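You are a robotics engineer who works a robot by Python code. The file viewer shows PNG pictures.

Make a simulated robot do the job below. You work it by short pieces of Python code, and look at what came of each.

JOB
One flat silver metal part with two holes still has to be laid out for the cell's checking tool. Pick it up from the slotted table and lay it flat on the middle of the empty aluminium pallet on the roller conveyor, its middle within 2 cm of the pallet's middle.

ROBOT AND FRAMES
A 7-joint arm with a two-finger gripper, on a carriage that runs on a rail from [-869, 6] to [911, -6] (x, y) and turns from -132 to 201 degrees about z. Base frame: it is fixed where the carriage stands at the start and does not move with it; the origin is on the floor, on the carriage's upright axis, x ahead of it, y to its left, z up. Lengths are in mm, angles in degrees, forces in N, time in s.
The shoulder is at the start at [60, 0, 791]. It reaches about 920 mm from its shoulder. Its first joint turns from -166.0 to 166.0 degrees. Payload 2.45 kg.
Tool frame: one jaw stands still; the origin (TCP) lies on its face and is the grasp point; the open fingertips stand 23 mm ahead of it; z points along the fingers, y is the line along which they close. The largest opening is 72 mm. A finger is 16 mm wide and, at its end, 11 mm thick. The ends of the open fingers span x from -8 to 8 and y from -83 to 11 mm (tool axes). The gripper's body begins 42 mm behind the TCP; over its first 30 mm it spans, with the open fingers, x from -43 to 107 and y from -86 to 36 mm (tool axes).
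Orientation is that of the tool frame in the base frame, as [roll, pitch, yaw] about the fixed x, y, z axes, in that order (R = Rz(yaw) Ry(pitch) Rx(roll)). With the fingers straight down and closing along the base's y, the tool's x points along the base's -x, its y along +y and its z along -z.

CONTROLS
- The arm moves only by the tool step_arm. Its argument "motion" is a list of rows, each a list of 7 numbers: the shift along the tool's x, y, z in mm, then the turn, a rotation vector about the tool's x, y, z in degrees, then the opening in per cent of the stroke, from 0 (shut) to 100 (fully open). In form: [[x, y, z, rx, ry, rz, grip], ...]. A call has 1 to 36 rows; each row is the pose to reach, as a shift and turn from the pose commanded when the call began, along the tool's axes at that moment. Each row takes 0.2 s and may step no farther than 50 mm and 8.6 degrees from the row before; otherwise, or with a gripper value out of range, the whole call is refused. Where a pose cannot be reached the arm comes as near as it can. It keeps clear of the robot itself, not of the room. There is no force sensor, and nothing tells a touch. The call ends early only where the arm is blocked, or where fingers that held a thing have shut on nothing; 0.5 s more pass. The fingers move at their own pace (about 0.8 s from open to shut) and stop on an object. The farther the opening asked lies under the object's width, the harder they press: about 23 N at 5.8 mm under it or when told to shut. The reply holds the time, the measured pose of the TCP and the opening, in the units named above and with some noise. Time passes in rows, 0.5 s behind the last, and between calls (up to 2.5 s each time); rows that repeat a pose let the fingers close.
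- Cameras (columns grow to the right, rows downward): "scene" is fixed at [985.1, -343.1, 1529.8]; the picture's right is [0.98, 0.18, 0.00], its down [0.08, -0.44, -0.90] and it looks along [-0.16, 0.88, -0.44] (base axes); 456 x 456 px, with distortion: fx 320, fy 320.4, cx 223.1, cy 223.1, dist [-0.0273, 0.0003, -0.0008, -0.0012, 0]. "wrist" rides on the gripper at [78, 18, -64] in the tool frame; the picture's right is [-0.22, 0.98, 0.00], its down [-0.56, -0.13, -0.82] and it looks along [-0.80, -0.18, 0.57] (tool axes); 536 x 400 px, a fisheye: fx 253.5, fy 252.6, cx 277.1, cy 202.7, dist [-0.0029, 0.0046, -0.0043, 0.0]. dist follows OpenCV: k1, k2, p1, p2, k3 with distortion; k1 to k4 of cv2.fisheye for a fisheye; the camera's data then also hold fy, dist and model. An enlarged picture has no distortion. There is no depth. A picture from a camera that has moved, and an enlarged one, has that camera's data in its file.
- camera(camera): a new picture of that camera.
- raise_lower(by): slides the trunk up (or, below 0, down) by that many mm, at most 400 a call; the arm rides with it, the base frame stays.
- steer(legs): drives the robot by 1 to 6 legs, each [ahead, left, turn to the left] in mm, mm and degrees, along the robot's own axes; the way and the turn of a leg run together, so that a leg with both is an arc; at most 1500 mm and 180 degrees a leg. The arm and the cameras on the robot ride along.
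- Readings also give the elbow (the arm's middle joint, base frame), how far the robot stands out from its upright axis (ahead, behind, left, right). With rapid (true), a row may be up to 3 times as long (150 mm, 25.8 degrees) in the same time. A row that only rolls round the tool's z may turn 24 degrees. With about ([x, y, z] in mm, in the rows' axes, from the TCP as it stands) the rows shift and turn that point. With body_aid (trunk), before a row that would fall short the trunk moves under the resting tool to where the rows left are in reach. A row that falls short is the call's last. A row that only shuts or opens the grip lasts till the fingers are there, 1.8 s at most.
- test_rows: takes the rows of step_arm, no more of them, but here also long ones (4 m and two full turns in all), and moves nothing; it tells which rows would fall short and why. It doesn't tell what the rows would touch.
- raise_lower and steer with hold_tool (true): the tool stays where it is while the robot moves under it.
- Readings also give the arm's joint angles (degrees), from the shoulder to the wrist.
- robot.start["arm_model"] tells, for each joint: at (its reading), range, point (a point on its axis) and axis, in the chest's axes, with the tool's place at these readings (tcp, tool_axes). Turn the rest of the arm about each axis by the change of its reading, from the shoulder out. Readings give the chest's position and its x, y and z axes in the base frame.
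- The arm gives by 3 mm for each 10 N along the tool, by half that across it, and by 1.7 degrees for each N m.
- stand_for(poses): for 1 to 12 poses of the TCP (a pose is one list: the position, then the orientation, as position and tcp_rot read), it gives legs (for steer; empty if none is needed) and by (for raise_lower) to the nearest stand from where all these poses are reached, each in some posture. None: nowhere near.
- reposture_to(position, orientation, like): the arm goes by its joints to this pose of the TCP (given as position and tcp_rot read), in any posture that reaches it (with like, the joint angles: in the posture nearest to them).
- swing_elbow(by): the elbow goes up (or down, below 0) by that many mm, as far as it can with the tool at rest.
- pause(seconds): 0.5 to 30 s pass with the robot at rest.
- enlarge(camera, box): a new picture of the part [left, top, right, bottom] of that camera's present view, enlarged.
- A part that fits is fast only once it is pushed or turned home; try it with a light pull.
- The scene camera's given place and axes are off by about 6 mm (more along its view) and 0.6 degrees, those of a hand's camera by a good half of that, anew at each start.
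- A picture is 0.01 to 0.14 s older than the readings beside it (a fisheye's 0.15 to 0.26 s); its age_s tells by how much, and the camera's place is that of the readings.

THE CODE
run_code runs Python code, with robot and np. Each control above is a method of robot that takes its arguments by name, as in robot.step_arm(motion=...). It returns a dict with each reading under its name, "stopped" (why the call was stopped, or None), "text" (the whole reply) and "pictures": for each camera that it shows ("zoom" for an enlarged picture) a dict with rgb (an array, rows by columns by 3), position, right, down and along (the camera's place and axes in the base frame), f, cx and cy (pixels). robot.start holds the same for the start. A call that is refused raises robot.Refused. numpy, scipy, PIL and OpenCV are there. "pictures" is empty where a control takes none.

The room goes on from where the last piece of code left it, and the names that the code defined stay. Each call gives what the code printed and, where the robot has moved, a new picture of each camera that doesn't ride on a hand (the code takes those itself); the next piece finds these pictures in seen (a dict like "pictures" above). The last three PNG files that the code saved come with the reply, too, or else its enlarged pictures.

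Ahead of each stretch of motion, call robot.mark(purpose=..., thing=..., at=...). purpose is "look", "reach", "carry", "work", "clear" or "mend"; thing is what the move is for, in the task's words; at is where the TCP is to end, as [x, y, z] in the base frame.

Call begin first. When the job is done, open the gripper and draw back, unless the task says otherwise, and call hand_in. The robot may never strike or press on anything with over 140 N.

Request:
begin()

```text
The code runs in /workdir/runs/start0.
time_s: 0.0
position: [377.4, 271.6, 997.7]
tcp_rot: [-180.0, 0.0, -180.0]
grip_width: 72.1
joint angles: [-19.7, 8.2, 24.2, 90.7, -33.4, 98.3, 14.2]
elbow: [141.0, 49.2, 1185.9]
trunk travel left (down, up): [-274.0, 316.0]
robot x, y, heading: [2.8, -1.6, 0.0]
stands out: [1122.0, 1080.0, 330.0, 219.0]
chest position: [-0.3, 0.3, 791.6]
chest axes: [[1.0, 0.0, 0.0], [0.0, 1.0, 0.0], [0.0, 0.0, 1.0]]
at 0 s; pictures: scene
```

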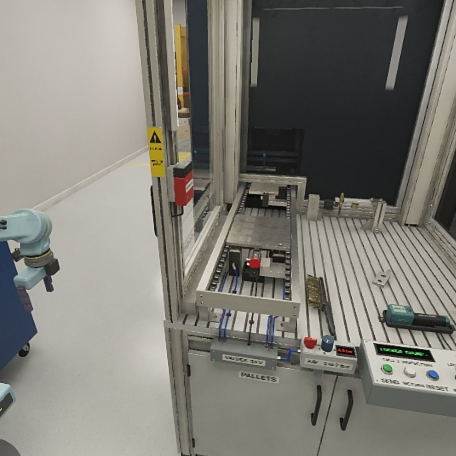

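```python
from PIL import Image
import json
print({k:v for k,v in robot.start.items() if k!='pictures'})
def save(p,name): Image.fromarray(p['rgb']).save(name)
Z={}
for n,b in [('cell',[150,150,456,456]),('part',[352,250,412,310]),('pal',[210,180,310,280])]:
    r=robot.enlarge(camera='scene',box=b); p=r['pictures']['zoom']; Z[n]=p; save(p,n+'.png'); print(n,p['rgb'].shape,{k:v for k,v in p.items() if k!='rgb'})
print({k:v for k,v in robot.start['pictures']['scene'].items() if k!='rgb'})
```

```text
{'stopped': None, 'text': 'time_s: 0.0\nposition: [377.4, 271.6, 997.7]\ntcp_rot: [-180.0, 0.0, -180.0]\ngrip_width: 72.1\njoint angles: [-19.7, 8.2, 24.2, 90.7, -33.4, 98.3, 14.2]\nelbow: [141.0, 49.2, 1185.9]\ntrunk travel left (down, up): [-274.0, 316.0]\nrobot x, y, heading: [2.8, -1.6, 0.0]\nstands out: [1122.0, 1080.0, 330.0, 219.0]\nchest position: [-0.3, 0.3, 791.6]\nchest axes: [[1.0, 0.0, 0.0], [0.0, 1.0, 0.0], [0.0, 0.0, 1.0]]', 'time_s': 0.0, 'position': [377.4, 271.6, 997.7], 'tcp_rot': [-180.0, 0.0, -180.0], 'grip_width': 72.1, 'joint angles': [-19.7, 8.2, 24.2, 90.7, -33.4, 98.3, 14.2], 'elbow': [141.0, 49.2, 1185.9], 'trunk travel left (down, up)': [-274.0, 316.0], 'robot x, y, heading': [2.8, -1.6, 0.0], 'stands out': [1122.0, 1080.0, 330.0, 219.0], 'chest position': [-0.3, 0.3, 791.6], 'chest axes': [[1.0, 0.0, 0.0], [0.0, 1.0, 0.0], [0.0, 0.0, 1.0]], 'arm_model': {'at': [-19.69, 8.2, 24.24, 90.71, -33.41, 98.26, 14.17], 'range': [[-164.0, 164.0], [-84.0, 118.0], [-147.0, 147.0], [2.0, 147.0], [-164.0, 164.0], [-164.0, 164.0], [-172.0, 172.0]], 'point': [[60.0, 0.0, -168.4], [60.0, 0.0, 0.0], [76.3, 5.9, 120.5], [141.7, 46.0, 396.8], [220.8, 119.7, 419.8], [377.2, 271.8, 388.5], [377.2, 271.8, 318.5]], 'axis': [[0.0, 0.0, -1.0], [-0.337, 0.9415, 0.0], [0.1343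, 0.0481, 0.9898], [-0.6899, 0.7216, 0.0585], [0.7097, 0.69, -0.1422], [-0.2119, 0.8398, -0.4999], [0.0001, 0.0003, -1.0]], 'slides': [False, False, False, False, False, False, False], 'tcp': [377.2, 271.8, 206.9], 'tool_axes': [[-1.0, 0.0, -0.0001], [0.0, 1.0, 0.0003], [0.0001, 0.0003, -1.0]]}}
cell (456, 456, 3) {'position': array([ 985.1, -343.1, 1529.8]), 'right': array([0.9841, 0.1776, 0.    ]), 'down': array([ 0.0786, -0.4357, -0.8966]), 'along': array([-0.1592,  0.8824, -0.4428]), 'f': 462.4, 'cx': 107.0, 'cy': 107.3, 'age_s': 0.042}
part (456, 456, 3) {'position': array([ 985.1, -343.1, 1529.8]), 'right': array([0.9841, 0.1776, 0.    ]), 'down': array([ 0.0786, -0.4357, -0.8966]), 'along': array([-0.1592,  0.8824, -0.4428]), 'f': 2354.9, 'cx': -954.8, 'cy': -195.7, 'age_s': 0.042}
pal (456, 456, 3) {'position': array([ 985.1, -343.1, 1529.8]), 'right': array([0.9841, 0.1776, 0.    ]), 'down': array([ 0.0786, -0.4357, -0.8966]), 'along': array([-0.1592,  0.8824, -0.4428]), 'f': 1455.0, 'cx': 59.3, 'cy': 196.3, 'age_s': 0.042}
{'position': array([ 985.1, -343.1, 1529.8]), 'right': array([0.9841, 0.1776, 0.    ]), 'down': array([ 0.0786, -0.4357, -0.8966]), 'along': array([-0.1592,  0.8824, -0.4428]), 'f': 320.0, 'cx': 223.1, 'cy': 223.1, 'fy': 320.4, 'dist': array([-0.0273,  0.0003, -0.0008, -0.0012,  0.    ]), 'model': 'radial', 'age_s': 0.042}
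at 0 s; pictures: cell.png, part.png, pal.png
```

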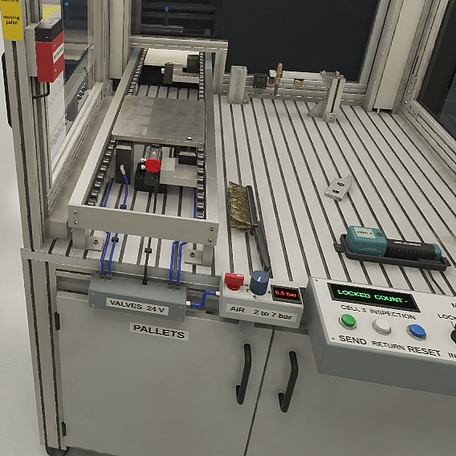

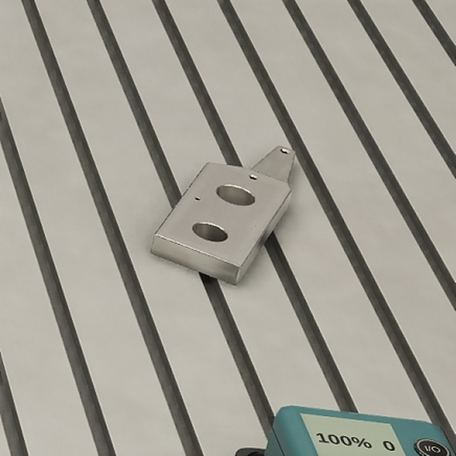

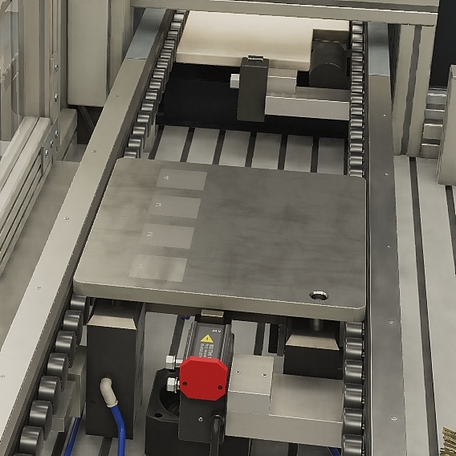

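```python
r=robot.camera(camera='wrist'); W0=r['pictures']['wrist']; save(W0,'w0.png'); print({k:v for k,v in W0.items() if k!='rgb'})
S0=robot.camera(camera='scene')['pictures']['scene']
Image.fromarray(S0['rgb']).resize((1368,1368),Image.LANCZOS).save('s0.png')
r=robot.enlarge(camera='scene',box=[0,180,140,320]); save(r['pictures']['zoom'],'hand.png')
```

```text
{'position': array([ 299.4,  289.2, 1061. ]), 'right': array([ 2.197e-01,  9.755e-01, -3.000e-04]), 'down': array([ 0.5597, -0.1258,  0.8191]), 'along': array([ 0.7991, -0.1801, -0.5736]), 'f': 253.5, 'cx': 277.1, 'cy': 202.7, 'fy': 252.6, 'dist': array([-0.0029,  0.0046, -0.0043,  0.    ]), 'model': 'fisheye', 'age_s': 0.17}
at 0 s; pictures: w0.png, s0.png, hand.png
```

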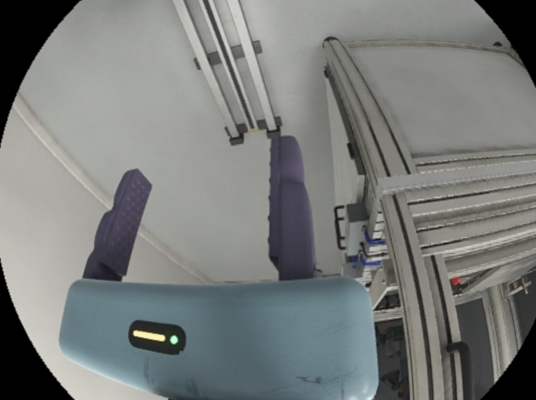

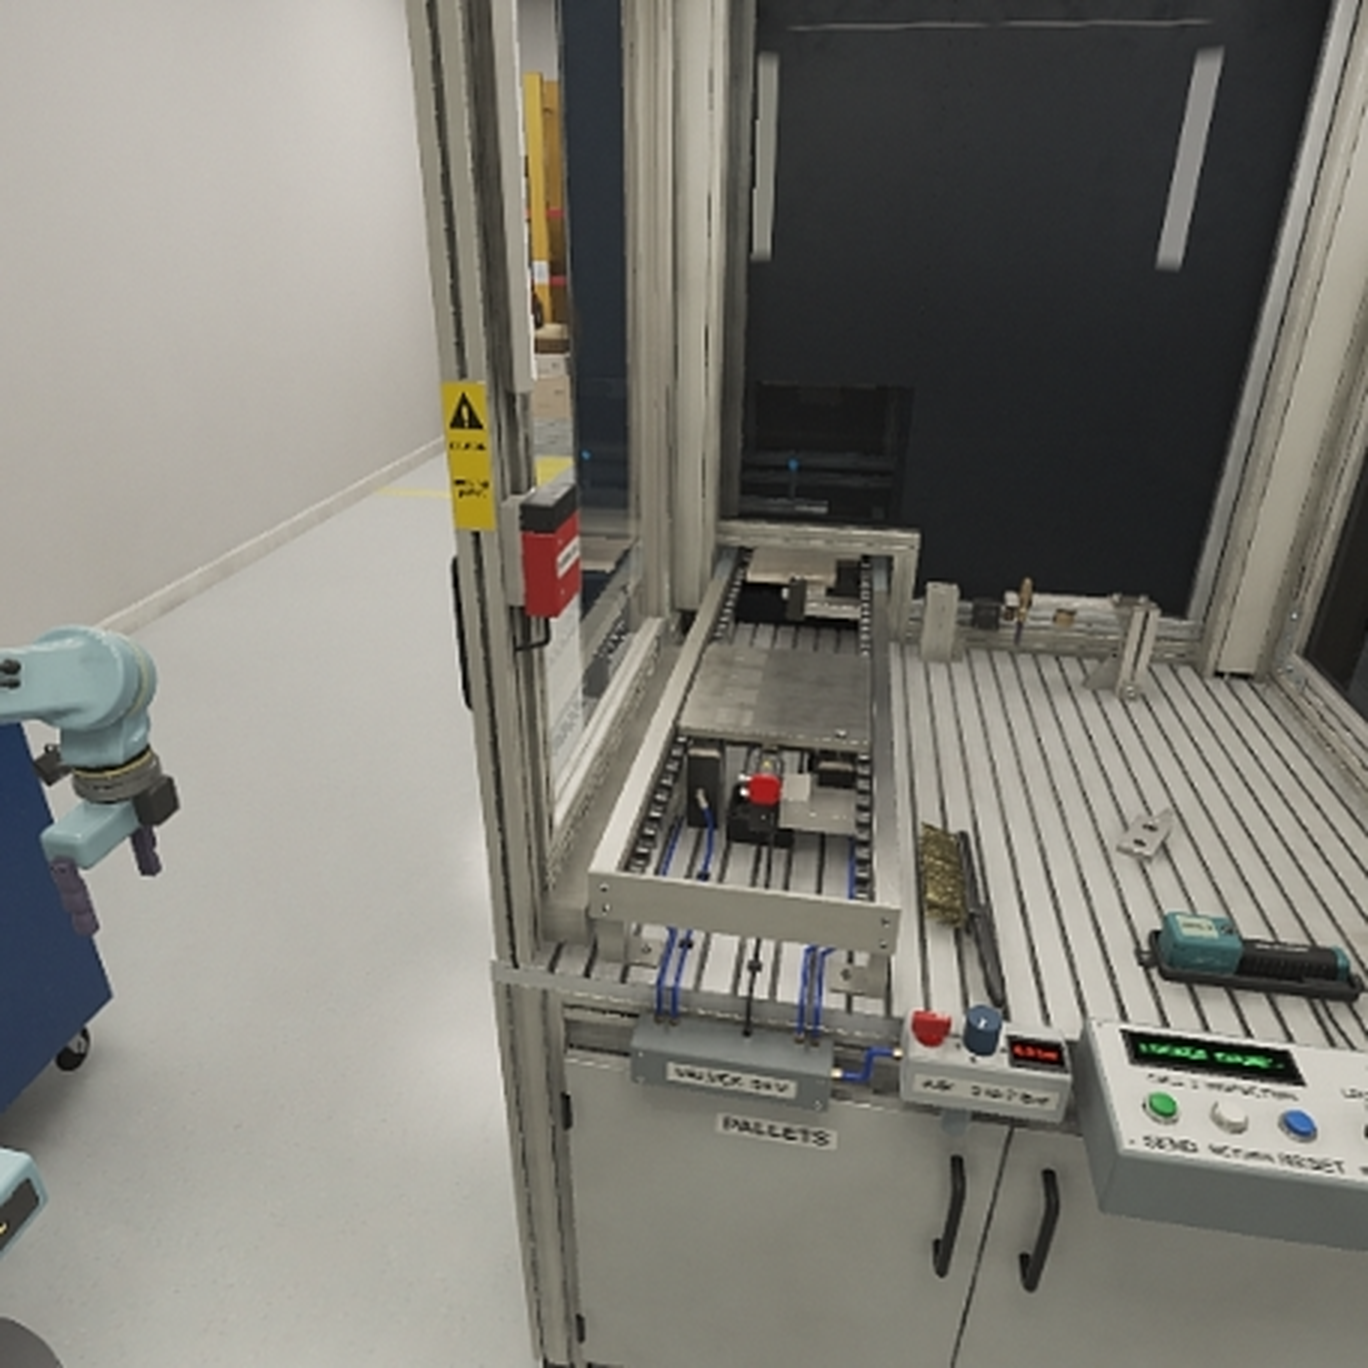

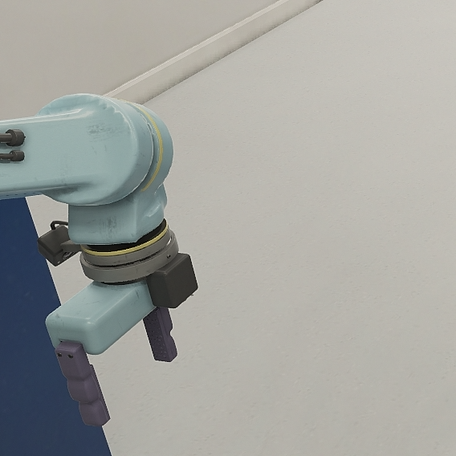

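```python
import cv2
from scipy.spatial.transform import Rotation as Rot
def ray(p,u,v):
    f=p['f']; fy=p.get('fy',f)
    K=np.array([[f,0,p['cx']],[0,fy,p['cy']],[0,0,1.]])
    pt=np.array([[[u,v]]],float)
    if p.get('model')=='fisheye':
        xd=(u-p['cx'])/f; yd=(v-p['cy'])/fy; td=np.hypot(xd,yd); t=td; k=p['dist']
        for i in range(20): t=td/(1+k[0]*t**2+k[1]*t**4+k[2]*t**6+k[3]*t**8)
        c=np.array([np.sin(t)*xd/td,np.sin(t)*yd/td,np.cos(t)])
    elif 'dist' in p:
        x,y=cv2.undistortPoints(pt,K,np.array(p['dist']))[0,0]; c=np.array([x,y,1])
    else: c=np.array([(u-p['cx'])/f,(v-p['cy'])/fy,1])
    d=c[0]*np.array(p['right'])+c[1]*np.array(p['down'])+c[2]*np.array(p['along'])
    return np.array(p['position'],float),d/np.linalg.norm(d)
def proj(p,X):
    d=np.array(X,float)-p['position']; c=np.array([d@p['right'],d@p['down'],d@p['along']])
    f=p['f']; fy=p.get('fy',f)
    if p.get('model')=='fisheye':
        r=np.hypot(c[0],c[1]); t=np.arctan2(r,c[2]); k=p['dist']; td=t*(1+k[0]*t**2+k[1]*t**4+k[2]*t**6+k[3]*t**8)
        return np.array([p['cx']+f*td*c[0]/r,p['cy']+fy*td*c[1]/r])
    if 'dist' in p:
        K=np.array([[f,0,p['cx']],[0,fy,p['cy']],[0,0,1.]])
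        return cv2.projectPoints(c[None],np.zeros(3),np.zeros(3),K,np.array(p['dist']))[0][0,0]
    return np.array([p['cx']+f*c[0]/c[2],p['cy']+fy*c[1]/c[2]])
def onz(p,u,v,z):
    o,d=ray(p,u,v); return o+d*(z-o[2])/d[2]
def ony(p,u,v,y):
    o,d=ray(p,u,v); return o+d*(y-o[1])/d[1]
def tri(*obs):
    A=np.zeros((3,3));b=np.zeros(3);rs=[ray(*o) for o in obs]
    for o,d in rs:
        M=np.eye(3)-np.outer(d,d);A+=M;b+=M@o
    X=np.linalg.solve(A,b)
    return X,[np.linalg.norm(np.cross(X-o,d)) for o,d in rs]
def zoom(cam,box,name,s=2):
    p=robot.enlarge(camera=cam,box=box)['pictures']['zoom']; Z[name]=p
    im=Image.fromarray(p['rgb']); im.resize((im.width*s,im.height*s),Image.LANCZOS).save(name+'.png'); return p
np.set_printoptions(precision=1,suppress=True)
a=zoom('wrist',[320,150,460,290],'wa'); print(a['rgb'].shape)
b=zoom('scene',[150,280,290,420],'sb')
c=zoom('wrist',[290,20,400,130],'wc')
```

```text
(536, 536, 3)
at 0 s; pictures: wa.png, sb.png, wc.png
```

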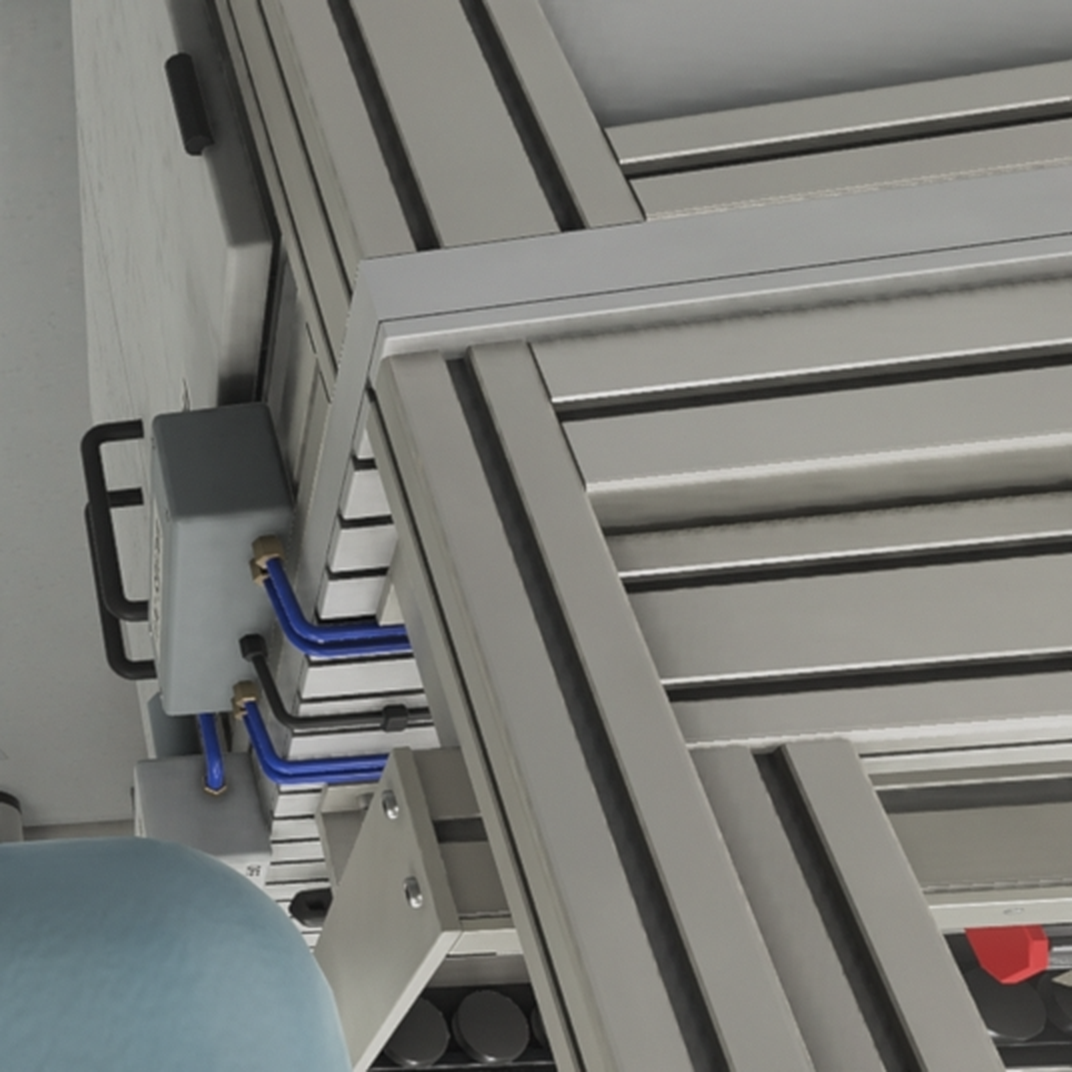

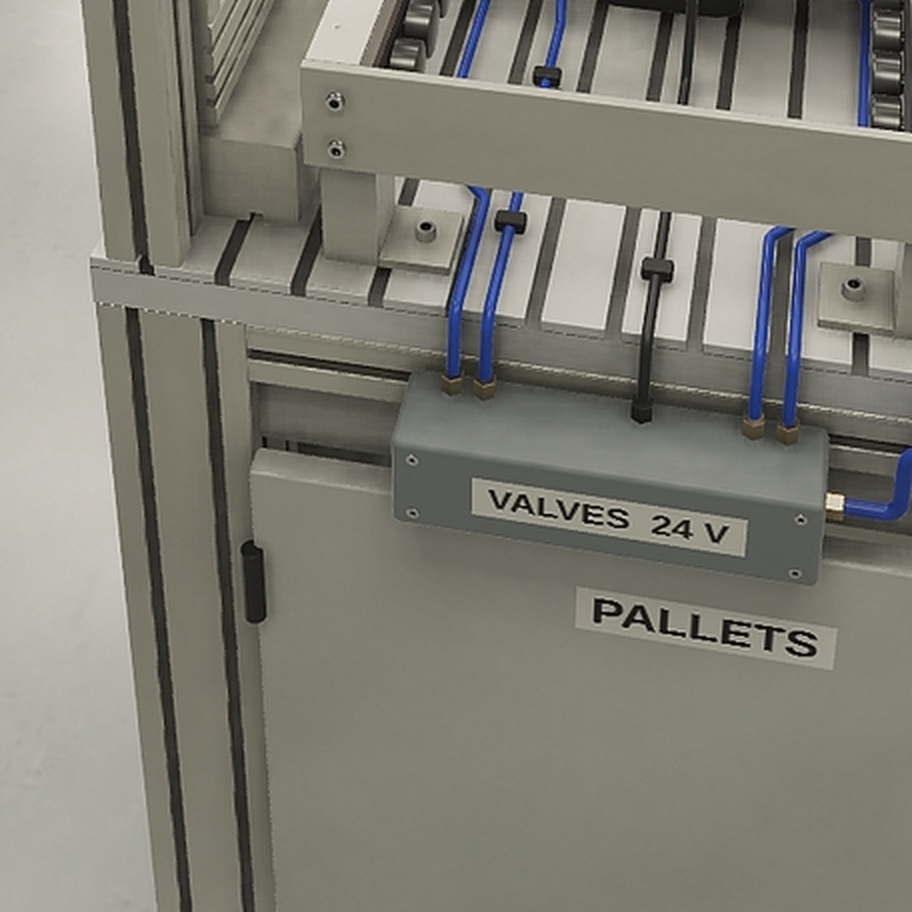

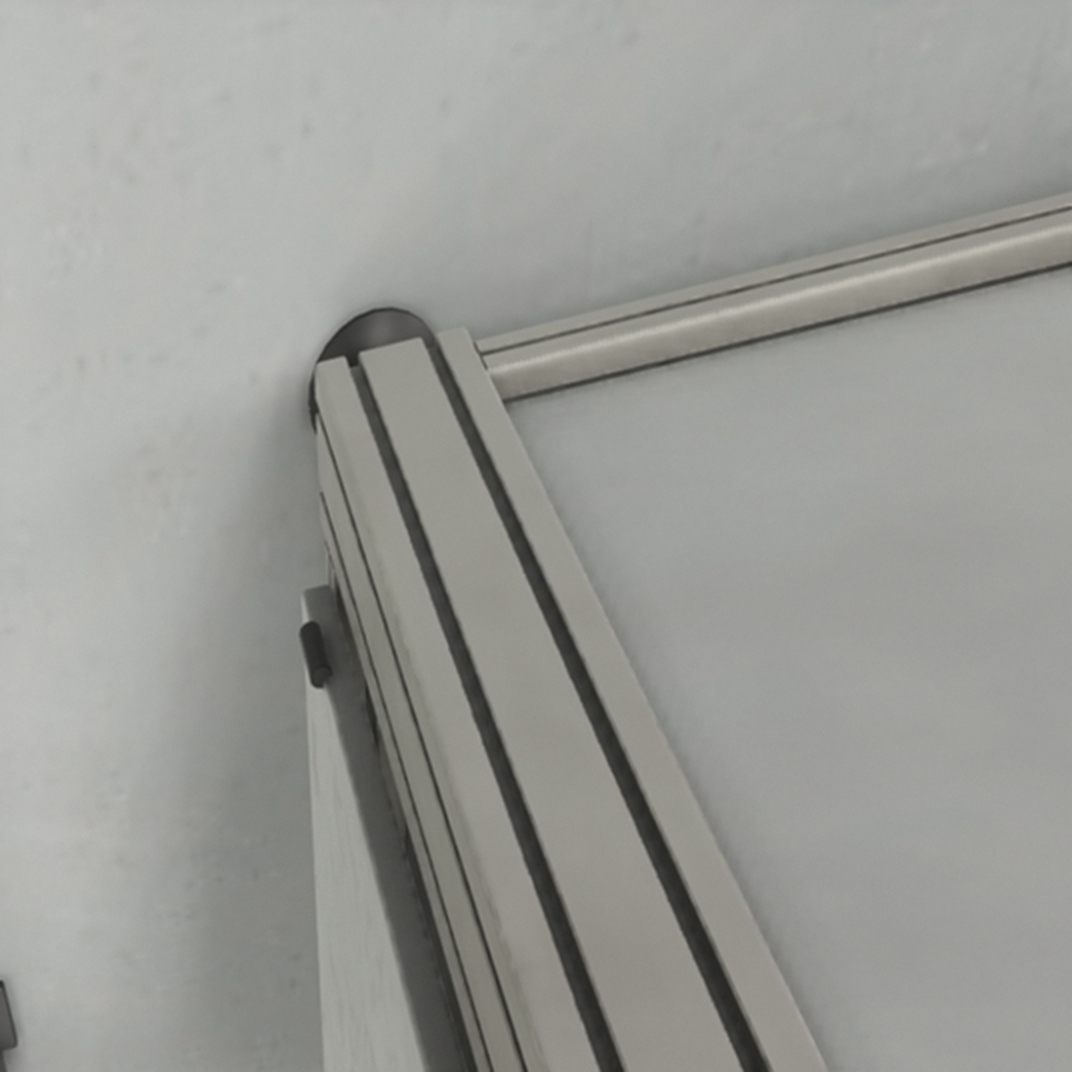

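```python
def h(u,v,s=2): return ((u+.5)/s-.5,(v+.5)/s-.5)
pairs={'corner_top':((381,322),(90,260)),'corner_bot':((360,261),(93,301)),'screw_up':((413,891),(335,101)),'screw_lo':((390,804),(336,149)),'plate_top':((443,932),(300,68)),'clip':((394,716),(657,269)),'fit1':((267,550),(452,383)),'blackfit':((252,647),(641,411)),'hinge':((188,104),(253,582))}
for k,(w,s) in pairs.items(): print(k,*tri((Z['wa'],*h(*w)),(Z['sb'],*h(*s))))
for z in (790,800,810,820,830):
    print(z,'part',onz(Z['part'],222,212,z+10))
for z in (880,900,920,940):
    print(z,[onz(Z['pal'],*q,z) for q in [(73,281),(366,308),(366,177),(118,158)]])
```

```text
corner_top [658.1 393.5 799.2] [np.float64(4.085926818617525), np.float64(4.085926818617786)]
corner_bot [658.5 392.5 774.3] [np.float64(5.145264717105176), np.float64(5.1452647171052215)]
screw_up [788.9 387.7 925.6] [np.float64(6.218697560703337), np.float64(6.218697560703525)]
screw_lo [788.8 387.5 897.5] [np.float64(6.208059542732053), np.float64(6.208059542732156)]
plate_top [772.5 389.3 941.8] [np.float64(6.905266078198428), np.float64(6.905266078198373)]
clip [938.  429.6 810.1] [np.float64(6.444637554236267), np.float64(6.444637554236312)]
fit1 [845.9 377.3 770.2] [np.float64(6.294097060435513), np.float64(6.294097060435418)]
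blackfit [937.8 376.  771.2] [np.float64(6.774354423979899), np.float64(6.77435442398011)]
hinge [740.9 370.4 614. ] [np.float64(5.117274515863936), np.float64(5.117274515863997)]
790 part [1407.6  750.   800. ]
800 part [1401.8  735.   810. ]
810 part [1396.  720.  820.]
820 part [1390.2  705.1  830. ]
830 part [1384.4  690.1  840. ]
880 [array([794.3, 784.2, 880. ]), array([1054. ,  782.7,  880. ]), array([1056.3, 1052.7,  880. ]), array([ 796.7, 1053.6,  880. ])]
900 [array([800.2, 749.5, 900. ]), array([1051.9,  748. ,  900. ]), array([1054.1, 1009.8,  900. ]), array([ 802.5, 1010.6,  900. ])]
920 [array([806. , 714.8, 920. ]), array([1049.8,  713.4,  920. ]), array([1051.9,  966.8,  920. ]), array([808.3, 967.6, 920. ])]
940 [array([811.9, 680.1, 940. ]), array([1047.7,  678.7,  940. ]), array([1049.7,  923.8,  940. ]), array([814.1, 924.6, 940. ])]
at 0 s; pictures: none, as the robot has not moved
```

```python
p=zoom('scene',[366,262,398,294],'part2')
q=zoom('scene',[290,260,456,426],'front')
u=zoom('scene',[130,0,330,230],'post')
P=Z['part']
cs=[onz(P,*c,812) for c in [(208,163),(291,186),(238,266),(153,234),(276,146),(295,152),(235,195),(210,231)]]
for c in cs: print(c)
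for i,j in [(0,1),(3,2),(3,0),(2,1),(7,6)]:
    d=cs[j]-cs[i]; print(i,j,np.linalg.norm(d),np.degrees(np.arctan2(d[1],d[0])))
print('bottom',ony(P,151,251,cs[3][1]),ony(P,236,285,cs[2][1]))
for n,(uu,vv),z in [('far right post',(1255,675),800),('rwall',(1360,760),800),('driver L',(1150,975),800),('driver R',(1360,1000),800),('driver top far',(1165,910),850),('panel TL',(1088,1020),830),('panel FL',(1108,1170),780),('conv R',(900,908),942),('brush',(940,830),815)]:
    print(n,onz(S0,*h(uu,vv,3),z))
print('switch',ony(S0,*h(555,615,3),420),ony(S0,*h(555,500,3),420),ony(S0,*h(580,490,3),490))
```

```text
[1404.7  776.6  812. ]
[1441.7  762.3  812. ]
[1396.7  686.1  812. ]
[1361.6  706.2  812. ]
[1444.4  799.6  812. ]
[1452.7  795.4  812. ]
[1411.1  748.8  812. ]
[1390.5  713.9  812. ]
0 1 39.66051904799892 -21.01868109408027
3 2 40.396219277473875 -29.836460814535485
3 0 82.5254174066498 58.50968959255226
2 1 88.57852405190306 59.40198255218991
7 6 40.498857285419156 59.40704502357295
bottom [1362.7  706.2  801.6] [1398.1  686.1  800.6]
far right post [1716.1 1270.8  800. ]
rwall [1769.7  997.9  800. ]
driver L [1348.6  488.4  800. ]
driver R [1554.5  485.8  800. ]
driver top far [1364.8  535.8  850. ]
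panel TL [1259.4  381.6  830. ]
panel FL [1262.1  257.8  780. ]
conv R [1070.7  378.3  942. ]
brush [1143.9  694.3  815. ]
switch [ 742.3  420.  1192.9] [ 748.1  420.  1298.9] [ 750.7  490.  1288.4]
at 0 s; pictures: part2.png, front.png, post.png
```

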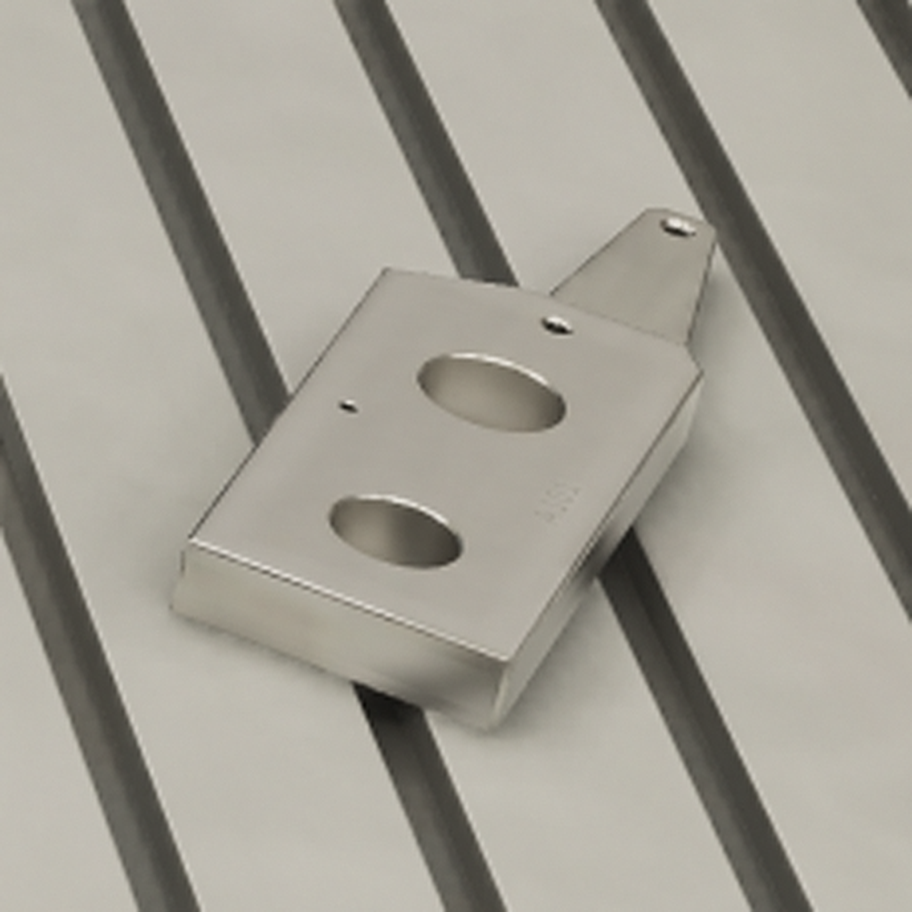

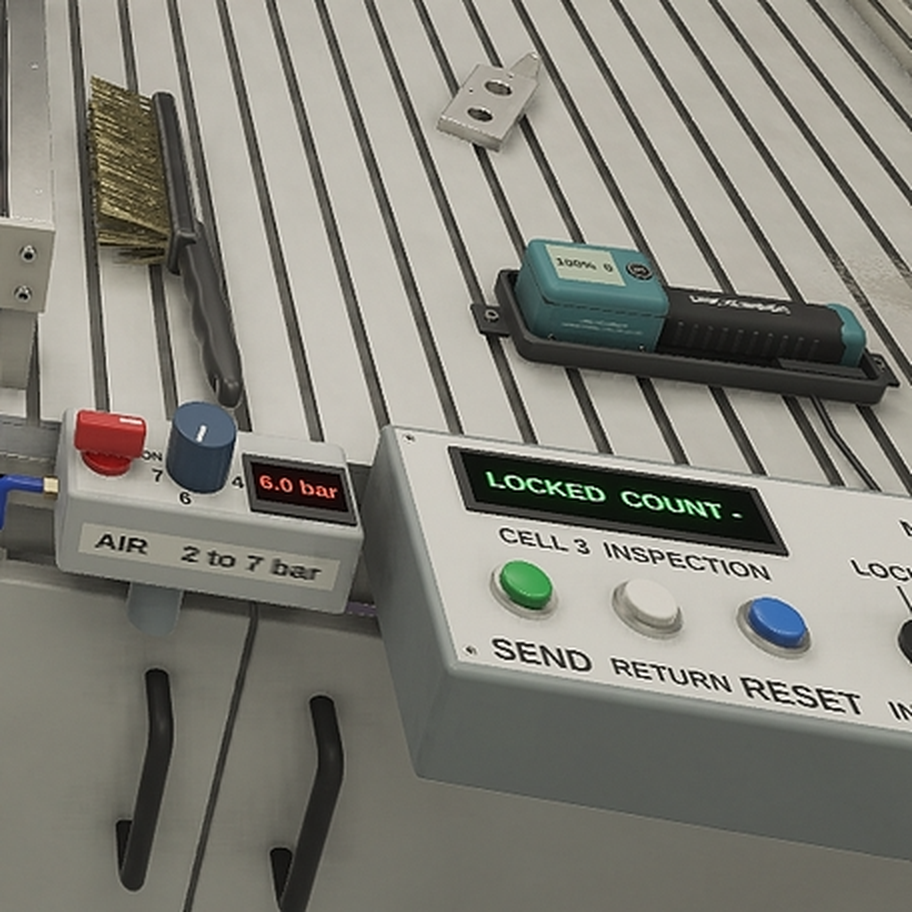

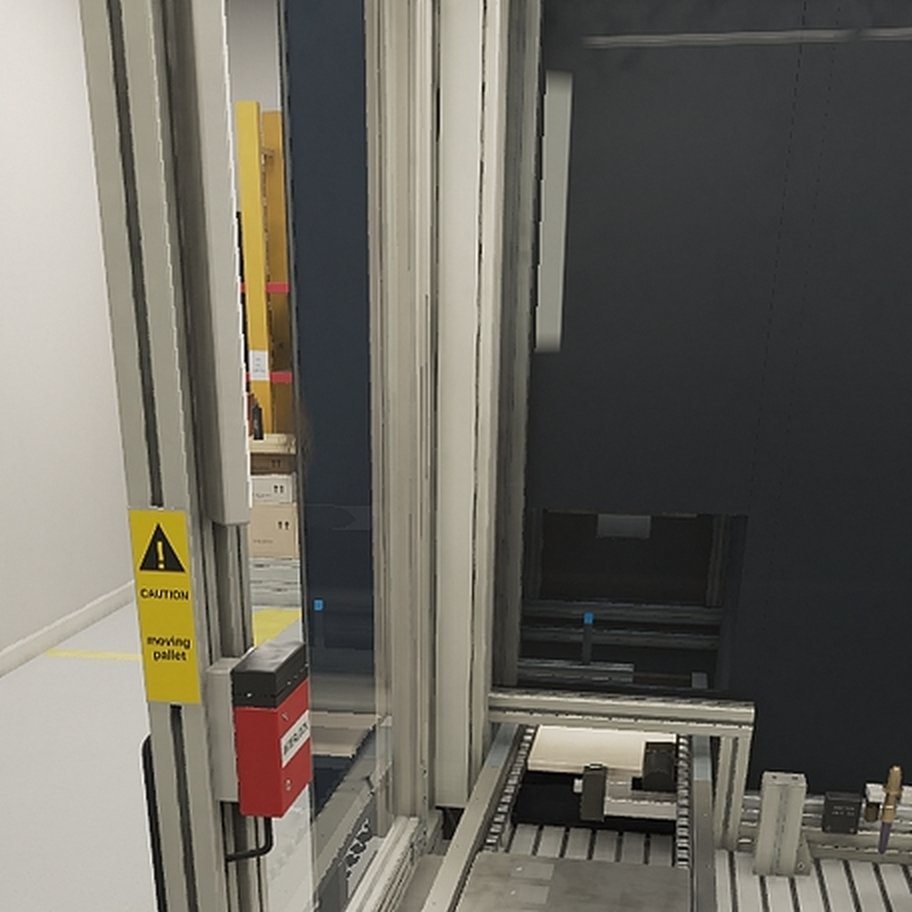

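```python
AM=robot.start['arm_model']; q0=np.array(AM['at']); PT=np.array(AM['point']); AX=np.array(AM['axis']); AX/=np.linalg.norm(AX,axis=1)[:,None]
RNG=np.array(AM['range'])
def fk(q,chest=np.zeros(3),head=0):
    R=Rot.from_euler('z',head,degrees=True).as_matrix(); t=np.array(chest,float); pts=[];axs=[]
    for i in range(7):
        pts.append(R@PT[i]+t); axs.append(R@AX[i])
        Ri=Rot.from_rotvec(AX[i]*np.radians(q[i]-q0[i])).as_matrix()
        t=t+R@(PT[i]-Ri@PT[i]); R=R@Ri
    return R@np.array(AM['tcp'])+t, R@np.array(AM['tool_axes']).T, np.array(pts), np.array(axs)
def toolR(az,lean):
    a=np.radians(az);l=np.radians(lean); e=np.array([np.cos(a),np.sin(a),0]); up=np.array([0,0,1.])
    z=e*np.sin(l)-up*np.cos(l); x=e*np.cos(l)+up*np.sin(l)
    return np.column_stack([x,np.cross(z,x),z])
def rpy(R): return Rot.from_matrix(R).as_euler('xyz',degrees=True)
def Rof(r): return Rot.from_euler('xyz',r,degrees=True).as_matrix()
def ikstep(q,p,R,chest,head,n=30):
    q=np.array(q,float)
    for k in range(n):
        pc,Rc,pts,axs=fk(q,chest,head)
        e=np.r_[(p-pc)/300,Rot.from_matrix(R@Rc.T).as_rotvec()]
        if np.linalg.norm(e)<1e-4: break
        J=np.vstack([np.cross(axs,pc-pts).T/300,axs.T])
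        dq=J.T@np.linalg.solve(J@J.T+1e-3*np.eye(6),e)
        q=np.clip(q+np.degrees(np.clip(dq,-.1,.1)),RNG[:,0],RNG[:,1])
    return q,np.linalg.norm(e[:3])*300,np.degrees(np.linalg.norm(e[3:]))
def grasp(c,az,lean,ztab,clr=2.5,half=20):
    R=toolR(az,lean); l=np.radians(lean)
    tip=np.array([c[0],c[1],ztab+clr+8*np.sin(l)])+R[:,1]*half
    return tip-23*R[:,2],R
for lean in (25,30,35,40,45):
    g,R=grasp((1406,740),59,lean,800); pl,R2=grasp((930,800),88,lean,935)
    w=g-181.6*R[:,2]
    s=robot.stand_for(poses=[list(g)+list(rpy(R)),list(pl)+list(rpy(R2))])
    print(lean,g,R[:,1],w,np.linalg.norm(w[:2]-[945,43]),s['text'] if s else s)
```

```text
25 [1418.1  721.4  826.7] [ 0.9 -0.5  0. ] [1378.6  655.6  991.3] 750.5155450454527 legs: None
by: None
30 [1417.2  719.8  826.4] [ 0.9 -0.5 -0. ] [1370.5  642.   983.7] 734.728604132647 legs: None
by: None
35 [1416.3  718.4  825.9] [ 0.9 -0.5  0. ] [1362.7  629.1  974.7] 719.7198455615921 legs: None
by: None
40 [1415.5  717.   825.3] [ 0.9 -0.5  0. ] [1355.4  617.   964.4] 705.6033003673134 legs: None
by: None
45 [1414.8  715.8  824.4] [ 0.9 -0.5  0. ] [1348.6  605.7  952.8] 692.4861573591487 legs: [[908.1, -6.1, 0.0], [0.0, 0.0, 60.0]]
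by: 200.0
at 0 s; pictures: scene
```

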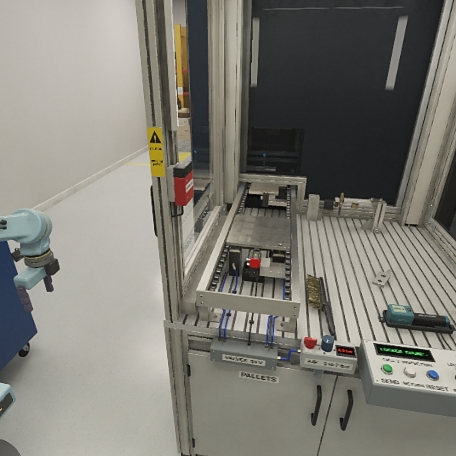

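```python
from scipy.spatial.transform import Slerp
H=zoom('scene',[0,200,100,300],'hand')
from PIL import ImageDraw
im=Image.open('hand.png'); d=ImageDraw.Draw(im)
p0=np.array(robot.start['position']); R0=Rof(robot.start['tcp_rot'])
for t in [(0,0,0),(0,0,23),(0,-72,23),(-43,0,-42),(-43,0,-72),(-70,0,-72),(-70,0,-100),(78,18,-64),(0,0,-181.6)]:
    uv=(proj(H,p0+R0@t)+.5)*2; d.ellipse([uv[0]-3,uv[1]-3,uv[0]+3,uv[1]+3],fill='red'); d.text(uv+4,str(t),fill='red')
im.save('hand.png')
def Rz(a): return Rot.from_euler('z',a,degrees=True).as_matrix()
for head,zc in [(30,1040),(45,1040),(55,1040)]:
  for sgn in (1,-1):
    chest=np.array([911,-6,zc]); q=q0.copy(); ps,Rs,_,_=fk(q,chest,head)
    g,Rg=grasp((1406,740),59,44,800); pre=g-Rg[:,2]*50+[0,0,50]
    az0=180+head; az1=59 if sgn<0 else 419
    print('head',head,'sgn',sgn,ps)
    for s in np.linspace(0,1,21):
        q,ep,er=ikstep(q,ps+(pre-ps)*s,Rot.from_rotvec(np.radians(44*s)*np.array([np.sin(np.radians(59)),-np.cos(np.radians(59)),0])).as_matrix()@toolR(az0+(az1-az0)*s,0),chest,head)
        if round(s*20)%5==0: print('  ',s,q,round(ep,1),round(er,1),fk(q,chest,head)[2][3])
    q,ep,er=ikstep(q,g,Rg,chest,head,100); print('  g',q,round(ep,1),round(er,1),fk(q,chest,head)[2][3])
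```

```text
head 30 sgn 1 [1101.8  418.  1246.9]
   0.0 [-19.7   8.2  24.2  90.7 -33.4  98.3  14.2] 0.0 0.0 [1010.7  104.7 1436.8]
   0.25 [-12.9  19.   30.3  93.1 -33.1  70.7 -25.2] 0.0 0.0 [1069.6  149.5 1413. ]
   0.5 [ -7.8  33.6  36.8  90.4 -46.2  50.3 -61. ] 0.0 0.0 [1146.6  195.6 1361.1]
   0.75 [ -7.4  49.7  38.1  81.3 -66.1  36.8 -97. ] 0.0 0.0 [1210.2  242.6 1279.4]
   1.0 [  -9.7   67.7   38.4   62.3  -81.8   27.4 -140.9] 0.0 0.0 [1245.6  289.3 1166.3]
  g [ -13.7   81.9   40.6   44.4  -78.4   27.8 -152.3] 0.0 0.0 [1239.2  322.5 1068.5]
head 30 sgn -1 [1101.8  418.  1246.9]
   0.0 [-19.7   8.2  24.2  90.7 -33.4  98.3  14.2] 0.0 0.0 [1010.7  104.7 1436.8]
   0.25 [-24.   17.6  15.3  93.1 -26.5  69.7  59.9] 0.0 0.0 [1047.5  157.5 1415.9]
   0.5 [-29.3  29.4   3.7  90.4 -16.5  44.6  99.3] 0.0 0.0 [1079.5  225.4 1374.8]
   0.75 [-31.1  44.3  -3.9  81.2   0.9  25.  130.1] 0.0 0.0 [1115.6  294.9 1303.8]
   1.0 [-28.6  62.5  -4.8  62.3  20.5  14.1 153.9] 0.0 0.0 [1162.6  344.5 1193.7]
  g [-29.   77.4  -7.4  44.4  20.1  17.8 155.6] 0.0 0.0 [1175.7  368.  1091.6]
head 45 sgn 1 [ 985.5  452.9 1246.9]
   0.0 [-19.7   8.2  24.2  90.7 -33.4  98.3  14.2] 0.0 0.0 [ 978.7  126.8 1436.8]
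   0.25 [ -8.8  16.8  27.5  95.7 -32.7  70.  -27.4] 0.0 0.0 [1027.4  167.6 1418.9]
   0.5 [  0.5  30.4  32.6  94.2 -43.9  47.9 -63.6] 0.0 0.0 [1105.2  214.8 1373.7]
   0.75 [  4.6  46.8  33.7  84.8 -63.   33.2 -98. ] 0.0 0.0 [1181.8  258.5 1294.5]
   1.0 [   6.1   66.4   35.9   64.1  -78.8   24.7 -141.1] 0.0 0.0 [1238.3  295.3 1174.4]
  g [   2.6   80.4   38.1   47.   -76.1   25.4 -151.4] 0.0 0.0 [1236.5  327.4 1077.7]
head 45 sgn -1 [ 985.5  452.9 1246.9]
   0.0 [-19.7   8.2  24.2  90.7 -33.4  98.3  14.2] 0.0 0.0 [ 978.7  126.8 1436.8]
   0.25 [-19.6  15.6  13.5  95.7 -27.2  69.1  58.4] 0.0 0.0 [1007.5  171.5 1420.9]
   0.5 [-21.3  27.2   0.8  94.2 -16.7  42.9  97.6] 0.0 0.0 [1041.3  237.9 1383.4]
   0.75 [-18.7  42.7  -5.6  84.8   2.8  23.  127.1] 0.0 0.0 [1091.2  306.5 1312.6]
   1.0 [-11.9  61.7  -3.9  64.1  24.   13.2 149.4] 0.0 0.0 [1160.6  349.5 1199. ]
  g [-12.5  76.2  -6.4  47.1  23.7  16.3 151. ] 0.0 0.0 [1173.5  374.4 1099.8]
head 55 sgn 1 [ 904.7  458.9 1246.9]
   0.0 [-19.7   8.2  24.2  90.7 -33.4  98.3  14.2] 0.0 0.0 [ 954.6  136.5 1436.8]
   0.25 [ -6.3  14.7  25.3  98.2 -32.1  69.5 -29. ] 0.0 0.0 [ 996.4  170.6 1423.9]
   0.5 [  5.7  27.7  29.2  97.6 -41.6  45.9 -65.7] 0.0 0.0 [1073.5  220.9 1383.8]
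   0.75 [ 12.4  44.6  30.1  87.5 -60.1  30.3 -99. ] 0.0 0.0 [1159.5  266.5 1305.5]
   1.0 [  16.6   65.9   34.7   64.4  -76.    23.3 -142.8] 0.0 0.0 [1232.3  298.5 1176.9]
  g [  13.2   80.1   37.1   47.5  -73.8   24.4 -152.8] 0.0 0.0 [1232.2  330.2 1080. ]
head 55 sgn -1 [ 904.7  458.9 1246.9]
   0.0 [-19.7   8.2  24.2  90.7 -33.4  98.3  14.2] 0.0 0.0 [ 954.6  136.5 1436.8]
   0.25 [-16.7  13.8  12.3  98.2 -27.6  68.7  57.5] 0.0 0.0 [ 979.4  172.2 1425.3]
   0.5 [-15.9  25.3  -1.1  97.6 -17.   41.5  96.7] 0.0 0.0 [1014.1  239.4 1390.7]
   0.75 [-10.1  41.4  -6.6  87.5   4.   21.4 125. ] 0.0 0.0 [1074.1  310.9 1319.3]
   1.0 [ -0.8  61.5  -3.5  64.4  25.9  13.3 146.5] 0.0 0.0 [1158.1  352.1 1199.9]
  g [ -1.6  76.   -6.1  47.5  25.7  16.3 148.2] 0.0 0.0 [1170.8  377.4 1101.2]
at 0 s; pictures: hand.png
```

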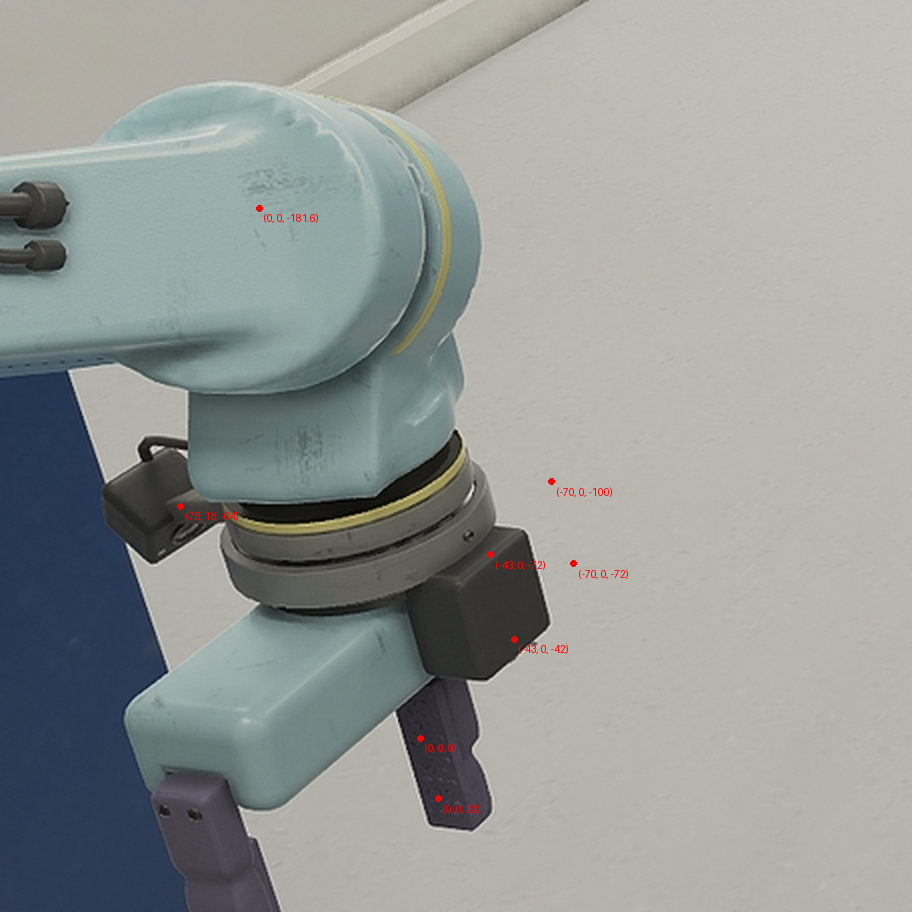

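```python
def rows_from(pc,Rc,poses):
    return [[float(v) for v in np.r_[Rc.T@(p-pc),np.degrees(Rot.from_matrix(Rc.T@R).as_rotvec()),g]] for p,R,g in poses]
def tiltR(az,lean,roll_az):
    return Rot.from_rotvec(np.radians(lean)*np.array([np.sin(np.radians(az)),-np.cos(np.radians(az)),0])).as_matrix()@toolR(roll_az,0)
for head,zc,lean in [(35,991,40),(35,1020,42)]:
  for sgn in (1,-1):
   for azp in (60,90):
    chest=np.array([911,-6,zc]); ps,Rs,_,_=fk(q0,chest,head)
    g,Rg=grasp((1406,740),59,lean,800); pre=g-Rg[:,2]*30+[0,0,50]
    pl,Rp=grasp((930,800),azp,lean,935)
    az0=180+head; az1=59 if sgn<0 else 419
    poses=[(ps+(pre-ps)*s,tiltR(59,lean*s,az0+(az1-az0)*s),100) for s in np.linspace(0,1,13)[1:]]
    poses+=[(g,Rg,100),(g+[-30,-20,120],Rg,100),((g+pl)/2+[0,0,130],toolR((59+azp)/2,lean),100),(pl+[0,0,50],Rp,100),(pl,Rp,100)]
    r=robot.test_rows(motion=rows_from(ps,Rs,poses))
    print(head,zc,sgn,azp,r['text'],'\n')
```

```text
35 991 1 60 would fall short: row 11, 12, 14, 15, 16, 17 (row 11: the arm is stretched; short by 29.0 mm and 221.0 degrees; another posture of the arm reaches the last pose; with body_aid the robot looks for a place from which the rows are in reach) 

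35 991 1 90 would fall short: row 11, 12, 14, 15, 16, 17 (row 11: the arm is stretched; short by 29.0 mm and 221.0 degrees; another posture of the arm reaches the last pose; with body_aid the robot looks for a place from which the rows are in reach) 

35 991 -1 60 every row is in reach 

35 991 -1 90 every row is in reach 

35 1020 1 60 would fall short: row 11 (row 11: the arm is stretched; short by 29.0 mm and 209.0 degrees; another posture of the arm reaches the last pose; with body_aid the robot looks for a place from which the rows are in reach) 

35 1020 1 90 would fall short: row 11 (row 11: the arm is stretched; short by 29.0 mm and 209.0 degrees; another posture of the arm reaches the last pose; with body_aid the robot looks for a place from which the rows are in reach) 

35 1020 -1 60 every row is in reach 

35 1020 -1 90 every row is in reach
at 0 s; pictures: scene
```

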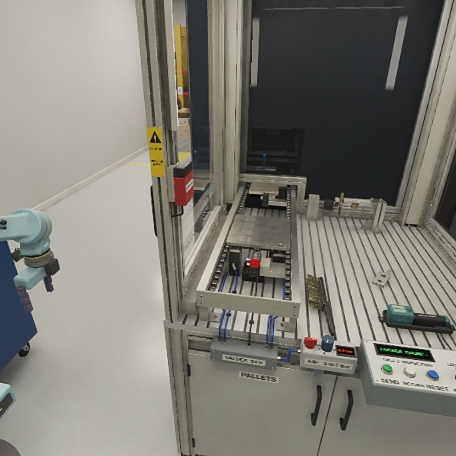

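```python
def show(r): print({k:r[k] for k in ('stopped','position','tcp_rot','grip_width','joint angles','elbow','robot x, y, heading','chest position') if k in r})
pe=fk(q0,[908,-6,1011],35)[0]
robot.mark(purpose='reach',thing='flat silver metal part with two holes',at=[float(v) for v in pe])
r=robot.raise_lower(by=220); show(r)
th=np.radians(35); V=np.array([[np.sin(th),-(1-np.cos(th))],[1-np.cos(th),np.sin(th)]])/th
l2=np.linalg.solve(V,[346,-2.3]); print(l2)
r=robot.steer(legs=[[560,-2.5,0],[float(l2[0]),float(l2[1]),35]]); print(r['text'])
W1=robot.camera(camera='wrist')['pictures']['wrist']; save(W1,'w1.png')
```

```text
{'stopped': None, 'position': [377.0, 270.9, 1217.1], 'tcp_rot': [-180.0, 0.0, -180.0], 'grip_width': 72.1, 'joint angles': [-19.8, 8.2, 24.1, 90.9, -33.3, 98.1, 14.2], 'elbow': [143.1, 46.0, 1406.7], 'robot x, y, heading': [2.8, -1.6, 0.0], 'chest position': [0.4, 0.4, 1011.3]}
[ 334.5 -107.9]
time_s: 8.5
position: [1048.1, 431.9, 1218.3]
tcp_rot: [180.0, 0.0, -145.1]
grip_width: 72.1
joint angles: [-19.8, 8.2, 24.1, 90.8, -33.3, 98.2, 14.2]
elbow: [984.5, 113.2, 1409.2]
trunk travel left (down, up): [-494.0, 96.0]
robot x, y, heading: [895.1, -7.8, 35.1]
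stands out: [432.0, 1682.0, 1239.0, 230.0]
chest position: [893.8, -6.6, 1012.0]
chest axes: [[0.8206, 0.5715, -0.0001], [-0.5715, 0.8206, 0.0002], [0.0001, -0.0001, 1.0]]
at 9 s; pictures: scene, w1.png
```

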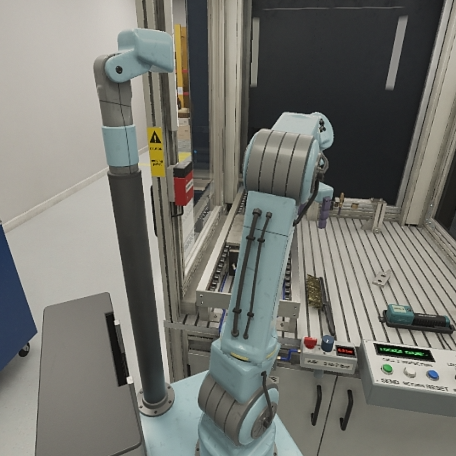

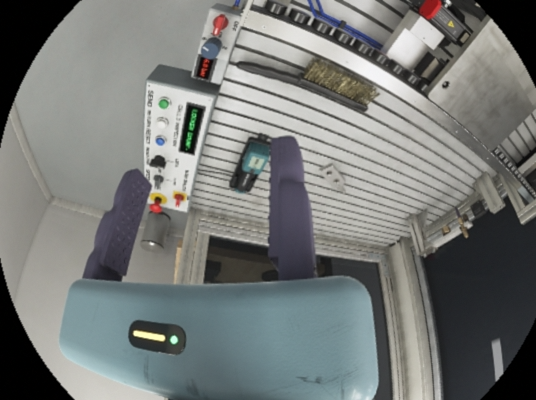

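```python
last=r
zoom('wrist',[308,152,358,202],'w1part'); zoom('wrist',[420,10,536,160],'w1pal'); zoom('scene',[366,262,398,294],'part3')
print(Z['w1pal']['rgb'].shape,{k:v for k,v in Z['w1pal'].items() if k!='rgb'})
```

```text
(536, 536, 3) {'position': array([ 976.4,  400.9, 1280.3]), 'right': array([-0.4,  0.9,  0. ]), 'down': array([0.5, 0.2, 0.8]), 'along': array([ 0.8,  0.3, -0.6]), 'f': 274.5, 'cx': -52.8, 'cy': 588.5, 'age_s': 0.176}
at 9 s; pictures: w1part.png, w1pal.png, part3.png
```

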